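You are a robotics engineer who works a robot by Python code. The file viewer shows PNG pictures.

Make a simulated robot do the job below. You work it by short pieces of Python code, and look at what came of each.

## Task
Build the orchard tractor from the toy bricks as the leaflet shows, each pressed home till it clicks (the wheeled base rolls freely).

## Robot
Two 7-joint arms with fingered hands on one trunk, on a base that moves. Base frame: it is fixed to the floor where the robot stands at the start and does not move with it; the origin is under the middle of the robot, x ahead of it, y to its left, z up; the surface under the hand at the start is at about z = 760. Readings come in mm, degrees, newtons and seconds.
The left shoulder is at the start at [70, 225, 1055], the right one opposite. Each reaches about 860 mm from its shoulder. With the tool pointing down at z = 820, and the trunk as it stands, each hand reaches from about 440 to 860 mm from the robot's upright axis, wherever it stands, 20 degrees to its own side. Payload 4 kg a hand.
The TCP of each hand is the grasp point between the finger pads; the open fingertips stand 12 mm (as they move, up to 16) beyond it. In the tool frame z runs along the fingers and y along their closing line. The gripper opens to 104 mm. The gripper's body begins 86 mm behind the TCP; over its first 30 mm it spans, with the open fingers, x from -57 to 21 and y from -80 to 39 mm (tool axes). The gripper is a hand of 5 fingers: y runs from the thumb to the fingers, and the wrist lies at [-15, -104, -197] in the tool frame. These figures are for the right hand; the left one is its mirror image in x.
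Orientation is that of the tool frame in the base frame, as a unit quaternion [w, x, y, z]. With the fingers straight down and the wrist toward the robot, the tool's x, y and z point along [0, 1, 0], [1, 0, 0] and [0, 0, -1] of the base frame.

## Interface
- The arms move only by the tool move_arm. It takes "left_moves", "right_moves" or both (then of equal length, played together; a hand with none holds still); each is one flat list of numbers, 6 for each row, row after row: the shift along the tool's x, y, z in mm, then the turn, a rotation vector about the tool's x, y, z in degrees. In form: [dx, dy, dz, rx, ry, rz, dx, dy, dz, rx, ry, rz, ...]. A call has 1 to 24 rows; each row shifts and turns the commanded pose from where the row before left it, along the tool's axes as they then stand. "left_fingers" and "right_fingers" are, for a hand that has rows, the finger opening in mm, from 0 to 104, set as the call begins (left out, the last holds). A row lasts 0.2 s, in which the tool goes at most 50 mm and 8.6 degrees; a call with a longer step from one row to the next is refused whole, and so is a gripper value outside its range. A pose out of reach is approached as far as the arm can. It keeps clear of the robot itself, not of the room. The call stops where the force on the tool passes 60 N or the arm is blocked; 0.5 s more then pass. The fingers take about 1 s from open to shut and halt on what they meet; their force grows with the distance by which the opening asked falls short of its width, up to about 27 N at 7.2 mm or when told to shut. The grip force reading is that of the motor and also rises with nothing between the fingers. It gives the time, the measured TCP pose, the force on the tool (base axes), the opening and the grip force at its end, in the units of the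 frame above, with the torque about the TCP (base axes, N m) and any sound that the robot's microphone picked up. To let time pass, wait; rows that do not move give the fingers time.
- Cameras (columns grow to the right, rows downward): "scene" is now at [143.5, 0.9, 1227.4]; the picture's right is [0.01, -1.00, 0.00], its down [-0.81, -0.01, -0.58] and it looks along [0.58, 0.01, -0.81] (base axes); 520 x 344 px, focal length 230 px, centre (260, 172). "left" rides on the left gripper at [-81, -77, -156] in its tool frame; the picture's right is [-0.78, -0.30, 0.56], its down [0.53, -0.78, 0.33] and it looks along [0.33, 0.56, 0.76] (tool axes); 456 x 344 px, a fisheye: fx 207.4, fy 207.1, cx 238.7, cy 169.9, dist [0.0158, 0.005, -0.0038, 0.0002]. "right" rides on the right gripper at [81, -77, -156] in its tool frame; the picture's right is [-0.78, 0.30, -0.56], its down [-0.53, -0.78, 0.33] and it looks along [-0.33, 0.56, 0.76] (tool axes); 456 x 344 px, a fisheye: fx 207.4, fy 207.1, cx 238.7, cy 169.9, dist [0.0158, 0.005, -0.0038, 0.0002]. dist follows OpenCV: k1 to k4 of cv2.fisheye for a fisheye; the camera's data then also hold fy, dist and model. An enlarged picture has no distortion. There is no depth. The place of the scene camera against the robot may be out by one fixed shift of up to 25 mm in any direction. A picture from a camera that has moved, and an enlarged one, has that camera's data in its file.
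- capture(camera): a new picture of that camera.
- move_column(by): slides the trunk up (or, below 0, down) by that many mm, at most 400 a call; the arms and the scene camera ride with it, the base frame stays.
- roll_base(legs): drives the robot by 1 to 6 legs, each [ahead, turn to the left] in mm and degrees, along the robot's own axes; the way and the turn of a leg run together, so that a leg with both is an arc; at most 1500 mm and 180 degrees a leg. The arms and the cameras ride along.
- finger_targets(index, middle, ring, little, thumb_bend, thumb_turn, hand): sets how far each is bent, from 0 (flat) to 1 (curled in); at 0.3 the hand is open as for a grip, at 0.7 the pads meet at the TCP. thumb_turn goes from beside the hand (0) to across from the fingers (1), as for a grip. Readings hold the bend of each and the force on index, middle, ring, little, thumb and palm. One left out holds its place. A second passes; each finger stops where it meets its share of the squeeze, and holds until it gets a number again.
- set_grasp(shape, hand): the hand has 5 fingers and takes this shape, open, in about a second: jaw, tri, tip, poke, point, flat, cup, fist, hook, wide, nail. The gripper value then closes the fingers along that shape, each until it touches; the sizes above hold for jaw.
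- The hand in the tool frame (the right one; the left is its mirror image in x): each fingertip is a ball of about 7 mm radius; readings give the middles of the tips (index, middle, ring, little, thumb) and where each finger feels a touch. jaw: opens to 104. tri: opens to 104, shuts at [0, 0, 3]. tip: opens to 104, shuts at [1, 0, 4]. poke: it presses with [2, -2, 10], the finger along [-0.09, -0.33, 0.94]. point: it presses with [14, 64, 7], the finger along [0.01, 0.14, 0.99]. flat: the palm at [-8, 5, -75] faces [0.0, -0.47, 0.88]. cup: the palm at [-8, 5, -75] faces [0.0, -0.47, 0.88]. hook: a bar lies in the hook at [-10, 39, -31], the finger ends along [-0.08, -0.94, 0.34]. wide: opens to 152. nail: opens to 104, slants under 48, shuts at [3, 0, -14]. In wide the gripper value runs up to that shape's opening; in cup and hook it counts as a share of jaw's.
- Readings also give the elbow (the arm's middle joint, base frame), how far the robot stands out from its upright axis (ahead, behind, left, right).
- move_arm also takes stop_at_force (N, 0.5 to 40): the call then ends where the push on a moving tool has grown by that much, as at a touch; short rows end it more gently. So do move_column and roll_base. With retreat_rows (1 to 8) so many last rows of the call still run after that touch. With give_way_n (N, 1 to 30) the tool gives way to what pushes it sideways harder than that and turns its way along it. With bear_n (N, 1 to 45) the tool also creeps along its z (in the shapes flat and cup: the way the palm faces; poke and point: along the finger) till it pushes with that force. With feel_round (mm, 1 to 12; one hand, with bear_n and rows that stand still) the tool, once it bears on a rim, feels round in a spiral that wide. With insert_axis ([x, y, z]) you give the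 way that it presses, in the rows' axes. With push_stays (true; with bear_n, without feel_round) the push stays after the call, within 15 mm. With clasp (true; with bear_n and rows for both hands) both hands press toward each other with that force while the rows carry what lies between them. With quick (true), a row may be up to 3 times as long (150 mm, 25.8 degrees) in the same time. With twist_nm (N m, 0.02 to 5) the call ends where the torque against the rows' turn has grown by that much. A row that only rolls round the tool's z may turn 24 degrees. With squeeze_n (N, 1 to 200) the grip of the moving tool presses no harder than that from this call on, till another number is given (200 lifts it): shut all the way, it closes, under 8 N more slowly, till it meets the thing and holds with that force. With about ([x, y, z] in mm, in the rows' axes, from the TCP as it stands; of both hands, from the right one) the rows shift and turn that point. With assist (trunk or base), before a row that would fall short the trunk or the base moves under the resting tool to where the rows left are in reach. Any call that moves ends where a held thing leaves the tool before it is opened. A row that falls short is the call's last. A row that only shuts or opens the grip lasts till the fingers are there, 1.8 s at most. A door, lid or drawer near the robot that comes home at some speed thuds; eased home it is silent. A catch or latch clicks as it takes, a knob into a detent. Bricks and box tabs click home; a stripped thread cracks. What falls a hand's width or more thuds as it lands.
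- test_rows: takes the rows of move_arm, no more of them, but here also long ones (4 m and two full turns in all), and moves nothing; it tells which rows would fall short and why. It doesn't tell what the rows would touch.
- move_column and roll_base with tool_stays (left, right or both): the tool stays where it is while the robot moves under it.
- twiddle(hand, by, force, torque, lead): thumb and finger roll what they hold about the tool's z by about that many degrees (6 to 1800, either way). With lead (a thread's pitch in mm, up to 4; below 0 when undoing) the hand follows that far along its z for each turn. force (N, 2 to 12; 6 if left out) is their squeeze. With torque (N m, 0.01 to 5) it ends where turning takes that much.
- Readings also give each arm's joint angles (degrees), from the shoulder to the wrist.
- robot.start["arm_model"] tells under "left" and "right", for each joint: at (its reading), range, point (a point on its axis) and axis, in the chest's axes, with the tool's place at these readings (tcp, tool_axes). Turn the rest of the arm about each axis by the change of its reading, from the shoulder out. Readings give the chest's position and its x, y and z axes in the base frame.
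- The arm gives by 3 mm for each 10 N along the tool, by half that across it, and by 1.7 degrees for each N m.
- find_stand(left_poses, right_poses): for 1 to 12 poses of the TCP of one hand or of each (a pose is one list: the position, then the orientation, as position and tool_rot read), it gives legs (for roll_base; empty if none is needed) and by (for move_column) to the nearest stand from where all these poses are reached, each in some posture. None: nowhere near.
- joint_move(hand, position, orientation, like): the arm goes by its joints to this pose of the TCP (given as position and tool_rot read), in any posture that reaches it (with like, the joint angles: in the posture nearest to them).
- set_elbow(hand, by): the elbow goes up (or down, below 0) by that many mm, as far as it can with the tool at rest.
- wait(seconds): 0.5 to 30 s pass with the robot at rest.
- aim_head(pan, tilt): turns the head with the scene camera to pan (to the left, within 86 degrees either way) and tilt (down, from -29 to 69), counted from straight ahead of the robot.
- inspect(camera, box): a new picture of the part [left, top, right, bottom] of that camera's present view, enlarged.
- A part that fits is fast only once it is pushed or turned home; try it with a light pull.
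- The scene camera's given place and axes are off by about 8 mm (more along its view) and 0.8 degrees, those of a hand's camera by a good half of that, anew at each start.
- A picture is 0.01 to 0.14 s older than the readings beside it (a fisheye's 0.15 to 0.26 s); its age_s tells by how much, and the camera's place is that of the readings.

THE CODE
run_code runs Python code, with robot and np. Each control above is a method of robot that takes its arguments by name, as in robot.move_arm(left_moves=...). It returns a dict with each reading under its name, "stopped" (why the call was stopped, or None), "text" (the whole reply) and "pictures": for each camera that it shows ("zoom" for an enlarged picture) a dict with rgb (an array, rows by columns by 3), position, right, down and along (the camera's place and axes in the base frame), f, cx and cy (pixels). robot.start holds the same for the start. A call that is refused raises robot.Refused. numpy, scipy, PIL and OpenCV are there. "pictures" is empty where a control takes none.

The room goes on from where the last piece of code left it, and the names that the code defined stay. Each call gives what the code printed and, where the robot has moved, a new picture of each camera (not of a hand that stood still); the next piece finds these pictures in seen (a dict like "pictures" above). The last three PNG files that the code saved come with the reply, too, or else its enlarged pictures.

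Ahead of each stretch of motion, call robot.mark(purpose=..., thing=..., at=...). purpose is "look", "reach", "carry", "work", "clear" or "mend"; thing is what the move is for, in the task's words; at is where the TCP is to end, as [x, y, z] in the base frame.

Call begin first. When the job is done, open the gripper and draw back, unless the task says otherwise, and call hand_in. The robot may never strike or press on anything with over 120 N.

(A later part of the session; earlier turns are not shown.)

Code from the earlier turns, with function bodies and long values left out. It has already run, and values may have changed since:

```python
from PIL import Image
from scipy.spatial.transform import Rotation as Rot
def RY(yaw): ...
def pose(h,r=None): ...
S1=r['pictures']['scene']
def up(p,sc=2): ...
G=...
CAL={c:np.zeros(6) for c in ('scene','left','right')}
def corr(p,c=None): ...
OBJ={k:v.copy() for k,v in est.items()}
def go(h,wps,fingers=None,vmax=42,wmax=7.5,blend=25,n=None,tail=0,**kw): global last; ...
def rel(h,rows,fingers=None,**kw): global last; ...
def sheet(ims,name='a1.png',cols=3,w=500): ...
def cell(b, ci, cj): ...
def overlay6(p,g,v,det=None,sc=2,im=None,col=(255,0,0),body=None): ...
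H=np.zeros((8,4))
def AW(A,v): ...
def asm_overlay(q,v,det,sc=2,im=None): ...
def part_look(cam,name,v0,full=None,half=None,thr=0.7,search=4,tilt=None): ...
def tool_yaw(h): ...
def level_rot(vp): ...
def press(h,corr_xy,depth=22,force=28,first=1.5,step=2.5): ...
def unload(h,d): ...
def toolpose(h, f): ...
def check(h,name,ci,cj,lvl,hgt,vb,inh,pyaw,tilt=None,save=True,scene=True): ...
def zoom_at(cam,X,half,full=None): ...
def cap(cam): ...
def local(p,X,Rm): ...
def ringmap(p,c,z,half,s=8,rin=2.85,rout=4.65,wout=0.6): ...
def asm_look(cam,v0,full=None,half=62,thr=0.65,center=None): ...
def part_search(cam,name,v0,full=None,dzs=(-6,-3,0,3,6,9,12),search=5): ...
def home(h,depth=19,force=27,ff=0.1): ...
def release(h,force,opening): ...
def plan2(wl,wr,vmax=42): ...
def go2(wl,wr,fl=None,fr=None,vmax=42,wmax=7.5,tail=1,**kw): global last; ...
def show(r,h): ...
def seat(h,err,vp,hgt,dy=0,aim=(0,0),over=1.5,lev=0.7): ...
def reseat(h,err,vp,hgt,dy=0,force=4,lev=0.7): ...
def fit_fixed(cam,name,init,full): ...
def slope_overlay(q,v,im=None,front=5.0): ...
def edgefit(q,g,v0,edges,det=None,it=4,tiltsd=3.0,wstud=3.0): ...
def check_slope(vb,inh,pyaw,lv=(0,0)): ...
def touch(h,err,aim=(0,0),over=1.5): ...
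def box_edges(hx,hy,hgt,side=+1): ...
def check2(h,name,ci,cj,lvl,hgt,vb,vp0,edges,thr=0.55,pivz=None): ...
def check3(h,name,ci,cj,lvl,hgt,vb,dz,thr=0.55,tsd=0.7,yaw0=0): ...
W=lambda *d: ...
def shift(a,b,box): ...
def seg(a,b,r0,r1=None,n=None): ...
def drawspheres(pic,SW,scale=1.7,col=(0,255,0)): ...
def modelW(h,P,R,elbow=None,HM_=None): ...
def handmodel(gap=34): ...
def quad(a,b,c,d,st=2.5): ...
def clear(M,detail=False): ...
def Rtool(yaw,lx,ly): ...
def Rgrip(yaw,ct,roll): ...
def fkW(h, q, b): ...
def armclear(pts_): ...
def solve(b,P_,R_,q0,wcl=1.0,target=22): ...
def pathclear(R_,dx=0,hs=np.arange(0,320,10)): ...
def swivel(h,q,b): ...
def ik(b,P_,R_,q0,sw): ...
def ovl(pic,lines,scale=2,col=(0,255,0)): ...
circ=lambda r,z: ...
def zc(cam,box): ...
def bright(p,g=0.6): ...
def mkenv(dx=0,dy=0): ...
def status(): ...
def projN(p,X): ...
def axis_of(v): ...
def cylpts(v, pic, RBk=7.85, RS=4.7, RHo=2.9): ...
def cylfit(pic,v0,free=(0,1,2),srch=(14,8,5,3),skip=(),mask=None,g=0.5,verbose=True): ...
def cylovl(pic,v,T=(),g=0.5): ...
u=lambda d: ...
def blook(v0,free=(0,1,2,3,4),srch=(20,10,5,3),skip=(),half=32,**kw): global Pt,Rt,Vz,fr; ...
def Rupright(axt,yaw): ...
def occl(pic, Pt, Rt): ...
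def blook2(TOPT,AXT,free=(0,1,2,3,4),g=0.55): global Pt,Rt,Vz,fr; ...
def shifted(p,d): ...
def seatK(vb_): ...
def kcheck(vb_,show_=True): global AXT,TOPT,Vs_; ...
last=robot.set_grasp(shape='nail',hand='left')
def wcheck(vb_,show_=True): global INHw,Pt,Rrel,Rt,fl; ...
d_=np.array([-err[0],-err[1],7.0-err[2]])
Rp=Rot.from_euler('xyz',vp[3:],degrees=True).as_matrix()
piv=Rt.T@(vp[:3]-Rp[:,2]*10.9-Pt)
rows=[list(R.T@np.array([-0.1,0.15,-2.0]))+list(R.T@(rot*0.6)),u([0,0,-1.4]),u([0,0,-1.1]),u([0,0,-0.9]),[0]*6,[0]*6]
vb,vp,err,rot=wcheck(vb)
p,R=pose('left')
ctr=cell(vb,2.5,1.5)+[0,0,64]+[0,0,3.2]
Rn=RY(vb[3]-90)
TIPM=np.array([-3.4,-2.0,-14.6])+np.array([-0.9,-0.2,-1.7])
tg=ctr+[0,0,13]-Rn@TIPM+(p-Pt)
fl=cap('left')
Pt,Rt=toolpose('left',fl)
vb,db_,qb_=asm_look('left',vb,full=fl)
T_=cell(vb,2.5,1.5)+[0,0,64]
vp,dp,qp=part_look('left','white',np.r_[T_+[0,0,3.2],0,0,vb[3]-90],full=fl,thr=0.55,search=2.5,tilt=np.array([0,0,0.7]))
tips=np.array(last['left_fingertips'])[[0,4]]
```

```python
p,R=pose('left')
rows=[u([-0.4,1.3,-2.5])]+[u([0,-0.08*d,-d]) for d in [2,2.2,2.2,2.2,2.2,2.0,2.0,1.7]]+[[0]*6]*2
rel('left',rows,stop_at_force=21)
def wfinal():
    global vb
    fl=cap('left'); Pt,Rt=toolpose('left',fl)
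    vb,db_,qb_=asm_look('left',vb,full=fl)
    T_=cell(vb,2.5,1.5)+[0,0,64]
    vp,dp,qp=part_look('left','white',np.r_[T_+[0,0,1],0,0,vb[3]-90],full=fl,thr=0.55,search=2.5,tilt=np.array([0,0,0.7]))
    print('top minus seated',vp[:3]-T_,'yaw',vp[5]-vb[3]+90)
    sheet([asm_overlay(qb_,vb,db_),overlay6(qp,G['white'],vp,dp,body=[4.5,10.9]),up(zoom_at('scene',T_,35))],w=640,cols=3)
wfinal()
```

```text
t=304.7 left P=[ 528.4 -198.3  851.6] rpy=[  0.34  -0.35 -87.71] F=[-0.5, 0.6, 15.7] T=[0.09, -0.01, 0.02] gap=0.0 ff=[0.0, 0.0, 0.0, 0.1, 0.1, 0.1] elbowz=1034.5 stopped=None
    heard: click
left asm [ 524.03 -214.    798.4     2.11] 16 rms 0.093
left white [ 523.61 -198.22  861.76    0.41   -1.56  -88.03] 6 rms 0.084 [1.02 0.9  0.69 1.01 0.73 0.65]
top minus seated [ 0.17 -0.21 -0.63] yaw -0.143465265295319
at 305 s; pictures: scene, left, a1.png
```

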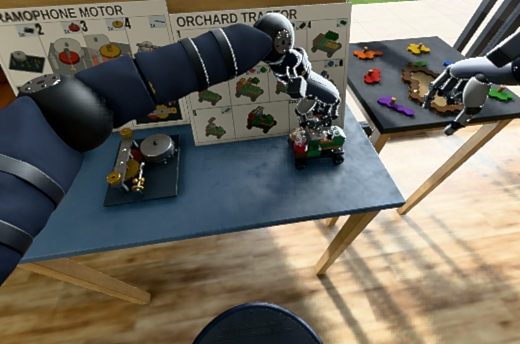

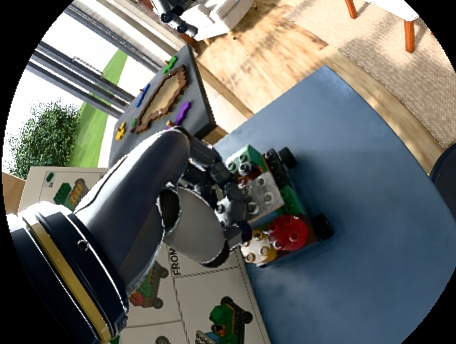

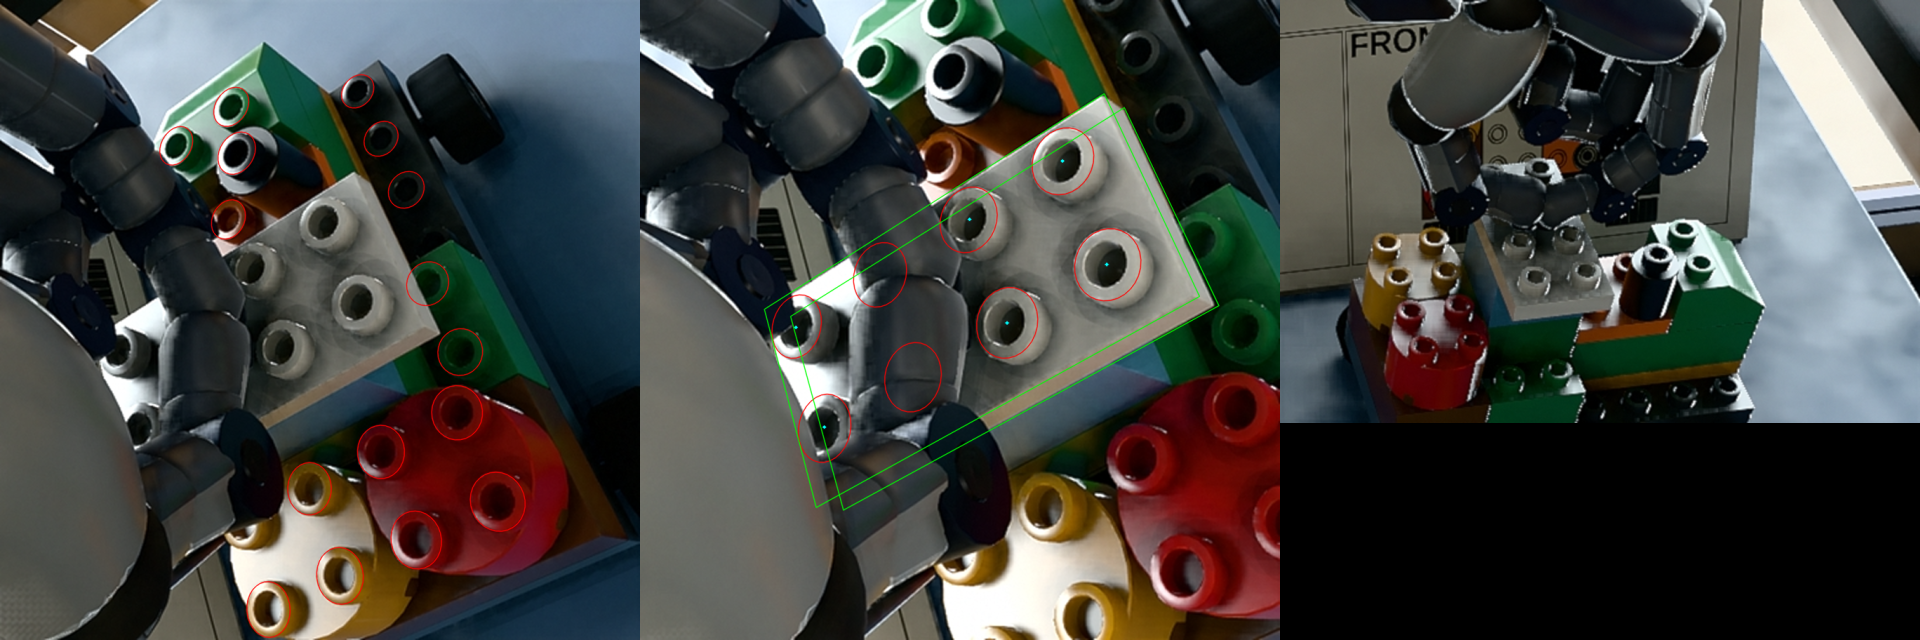

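```python
H[2:4,:]=10
robot.mark(purpose='clear',thing='orchard tractor',at=[440,120,950])
p,R=pose('left')
rel('left',[u([0,0.5,8]),u([0,0.5,14]),u([0,0,25])])
go('left',[(np.array([505,-130,930.]),RY(-75)),(np.array([440,120,950.]),RY(-25))],fingers=70,tail=2)
fs=cap('scene'); fr=cap('right'); fl=cap('left')
vs_=asm_look('scene',vb,full=fs); vr_=asm_look('right',vb,full=fr)
ctr=np.array([523,-213,825.])
a=zoom_at('scene',ctr+[0,15,0],58,fs); b_=zoom_at('right',ctr,85,fr)
W_=Image.new('RGB',(1960,912)); W_.paste(Image.fromarray(ovl(bright(a,0.8),[])),(0,0)); W_.paste(Image.fromarray(ovl(bright(b_,0.8),[])),(1045,0)); W_.save('b1.png')
lf=robot.inspect(camera='scene',box=[165,5,355,150])['pictures']['zoom']
lf2=robot.inspect(camera='scene',box=[190,95,300,148])['pictures']['zoom']
W_=Image.new('RGB',(1960,700)); W_.paste(Image.fromarray(ovl(bright(lf,0.8),[],1.85)),(0,0)); W_.paste(Image.fromarray(ovl(bright(lf2,0.8),[],1.85)),(980,0)); W_.save('b2.png')
```

```text
t=306.0 left P=[ 529.1 -199.2  889.7] rpy=[  0.12   0.11 -87.82] F=[0.3, -0.3, 0.2] T=[0.0, 0.04, -0.02] gap=0.0 ff=[0.0, 0.0, 0.1, 0.0, 0.0, 0.0] elbowz=1057.2 stopped=None
t=308.6 left P=[440.  121.3 947.6] rpy=[ -0.16  -0.03 -24.91] F=[-0.1, -0.3, -0.1] T=[0.0, -0.03, -0.01] gap=70.1 ff=[0.1, 0.0, 0.0, 0.1, 0.0, 0.0] elbowz=1117.8 stopped=None
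scene asm [ 524.63 -214.35  796.99    1.98] 19 rms 0.085
right asm [ 523.81 -214.97  798.48    2.08] 14 rms 0.092
at 309 s; pictures: scene, left, b1.png, b2.png
```

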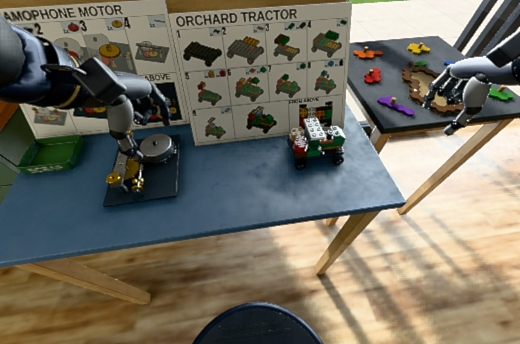

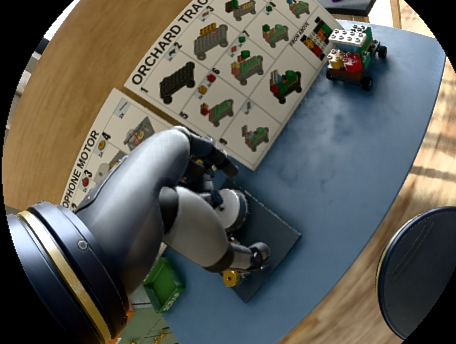

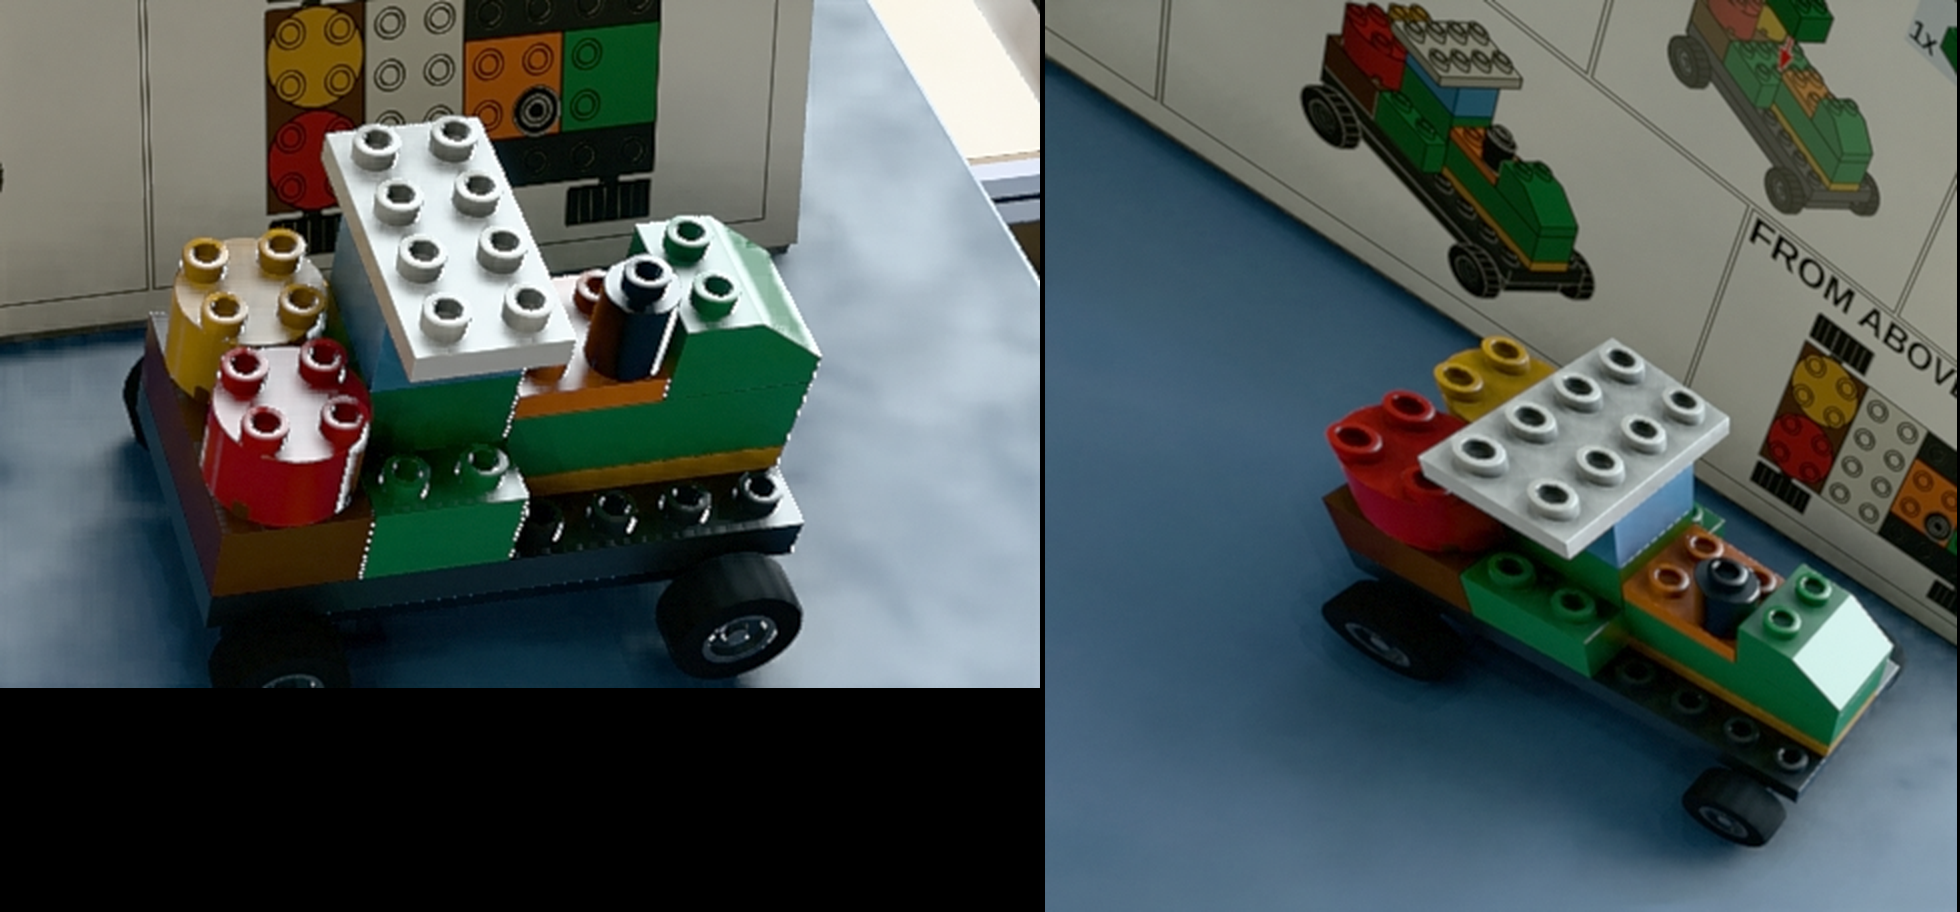

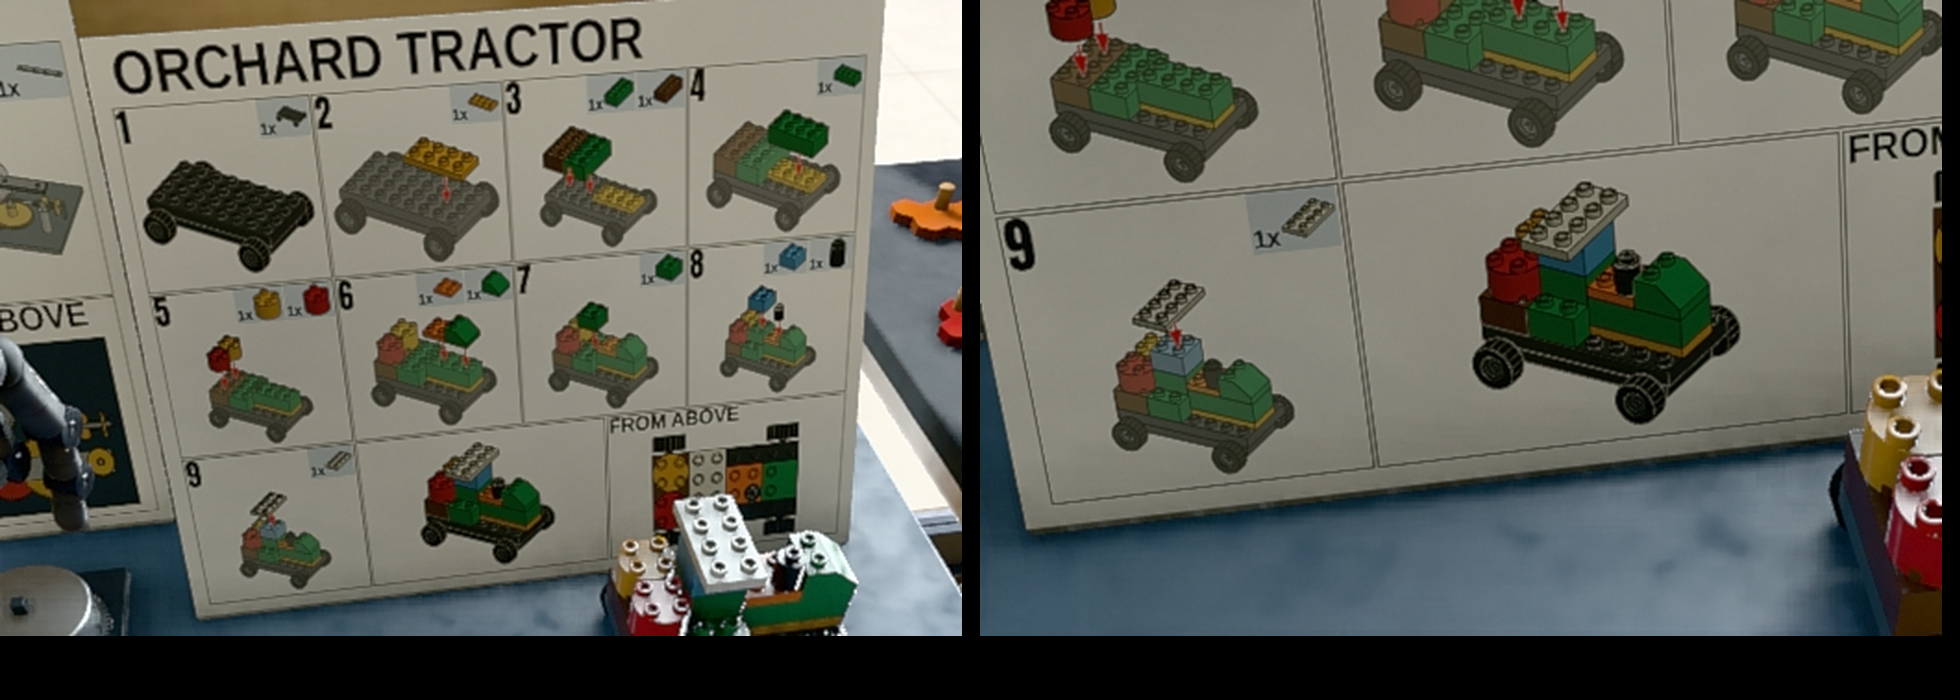

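```python
vb=vr_[0]
T_=cell(vb,2.5,1.5)+[0,0,64]
vp,dp,qp=part_look('right','white',np.r_[T_,0,0,vb[3]-90],full=fr,thr=0.55,search=2.5)
print('white minus seated',vp[:3]-T_)
Vk=corr(zoom_at('right',seatK(vb)+[0,0,12],22,fr),CAL['right'])
vk0=np.r_[seatK(vb)+[0,0,19.2],0,0]
vk1,Tk=cylfit(Vk,vk0,free=(2,3,4),srch=(6,4,3),skip=('bot',))
print('black minus seated',vk1[:3]-vk0[:3])
W_=Image.new('RGB',(1830,912)); W_.paste(Image.fromarray(cylovl(Vk,vk0,g=0.6)),(0,0)); W_.paste(Image.fromarray(ovl(bright(Vk,0.6),[])),(915,0)); W_.save('b1.png')
W_=Image.new('RGB',(1960,650)); W_.paste(Image.fromarray(S1['rgb']).resize((975,645),Image.LANCZOS),(0,0)); W_.paste(Image.fromarray(fs['rgb']).resize((975,645),Image.LANCZOS),(985,0)); W_.save('b2.png')
print(OBJ['base'],vb)
```

```text
right white [ 523.23 -199.03  862.37   -0.2    -0.14  -87.98] 8 rms 0.014 [1.1  1.11 1.11 1.13 1.1  1.12 1.12 1.12]
white minus seated [ 0.   -0.05 -0.11]
cyl [ 516.68 -239.24  845.16    1.91    2.62] 96 med 0.5
black minus seated [ 0.    0.   -0.02]
[ 527.33 -215.48  797.42    1.16] [ 523.81 -214.97  798.48    2.08]
at 309 s; pictures: b1.png, b2.png
```

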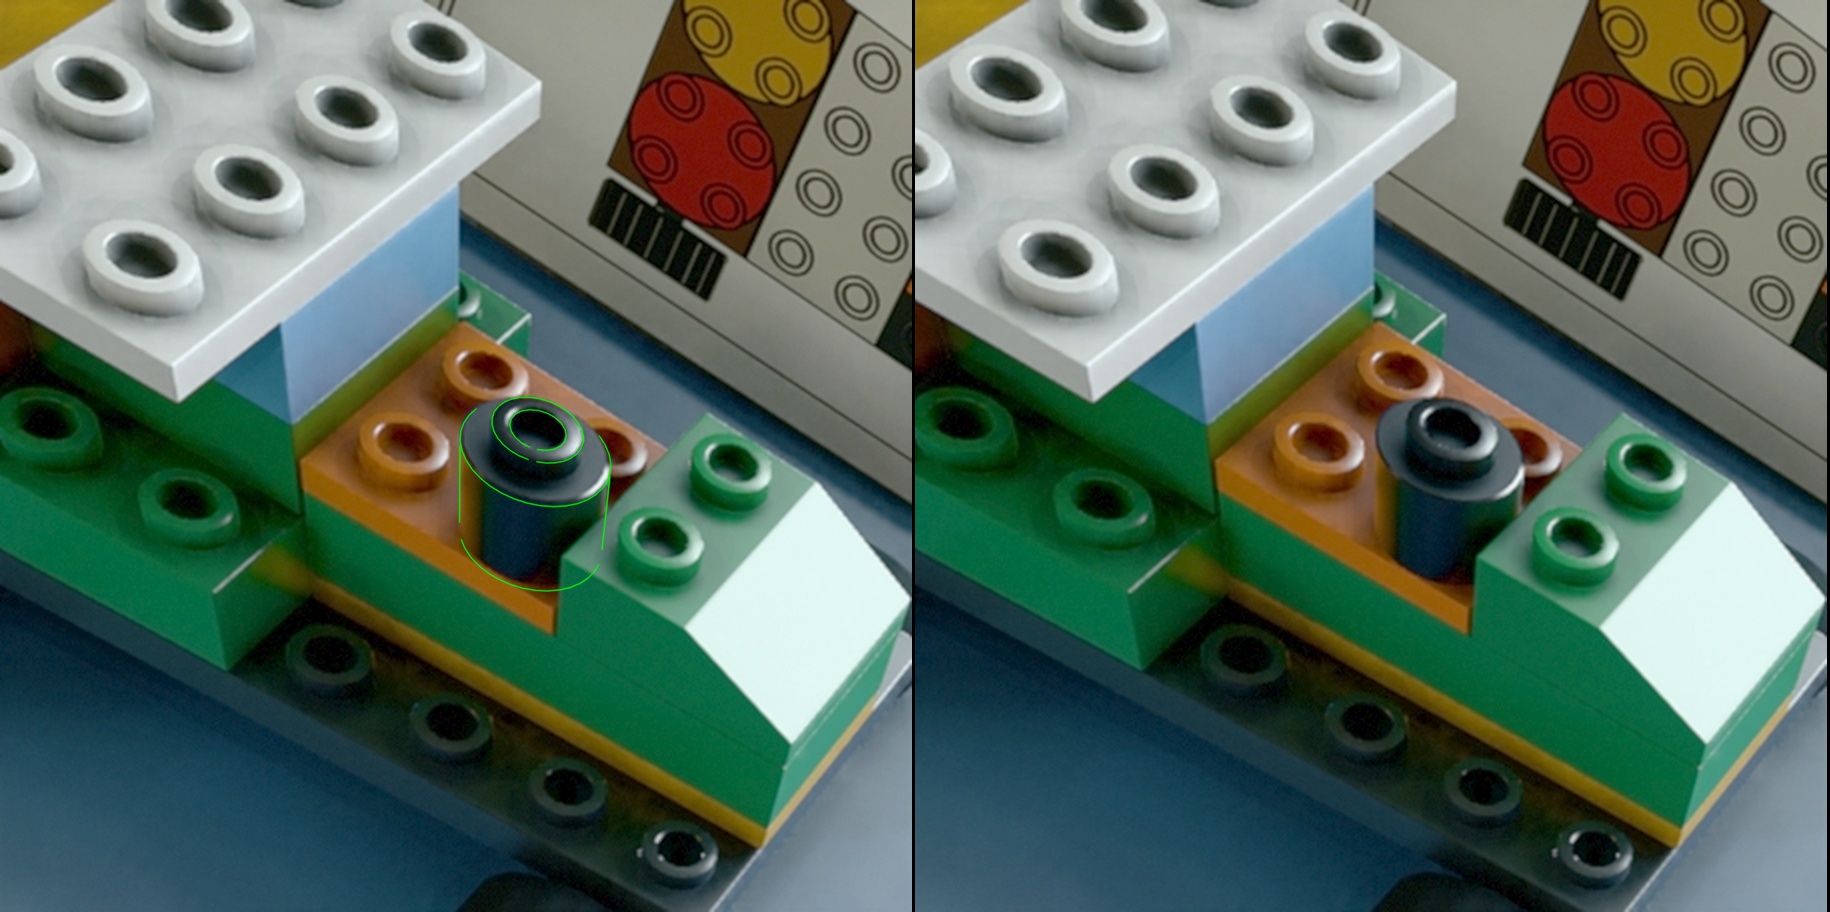

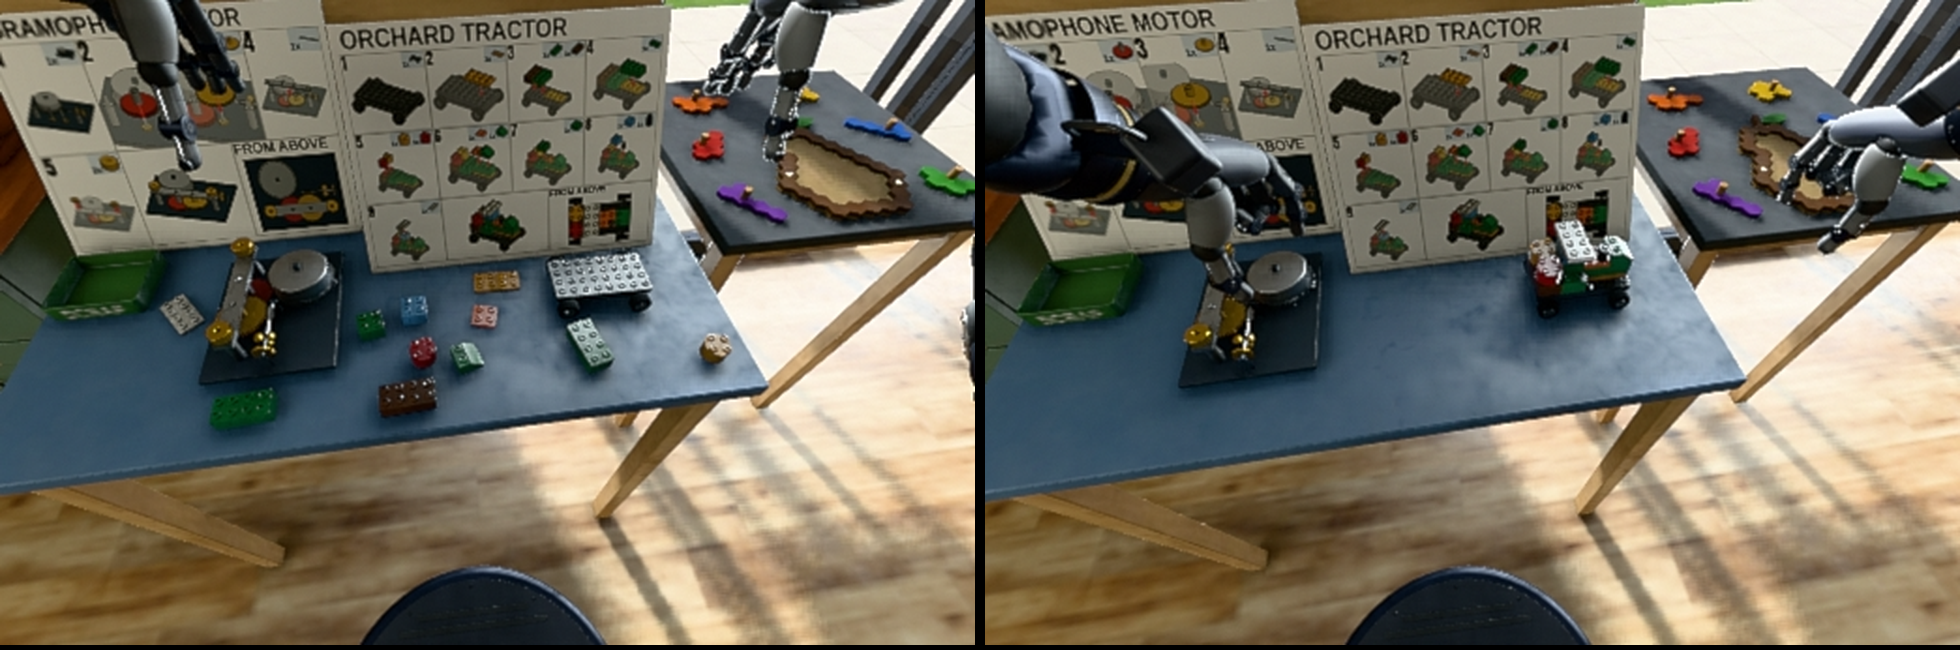

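Request:
hand_in()

```text
Handed in.
```

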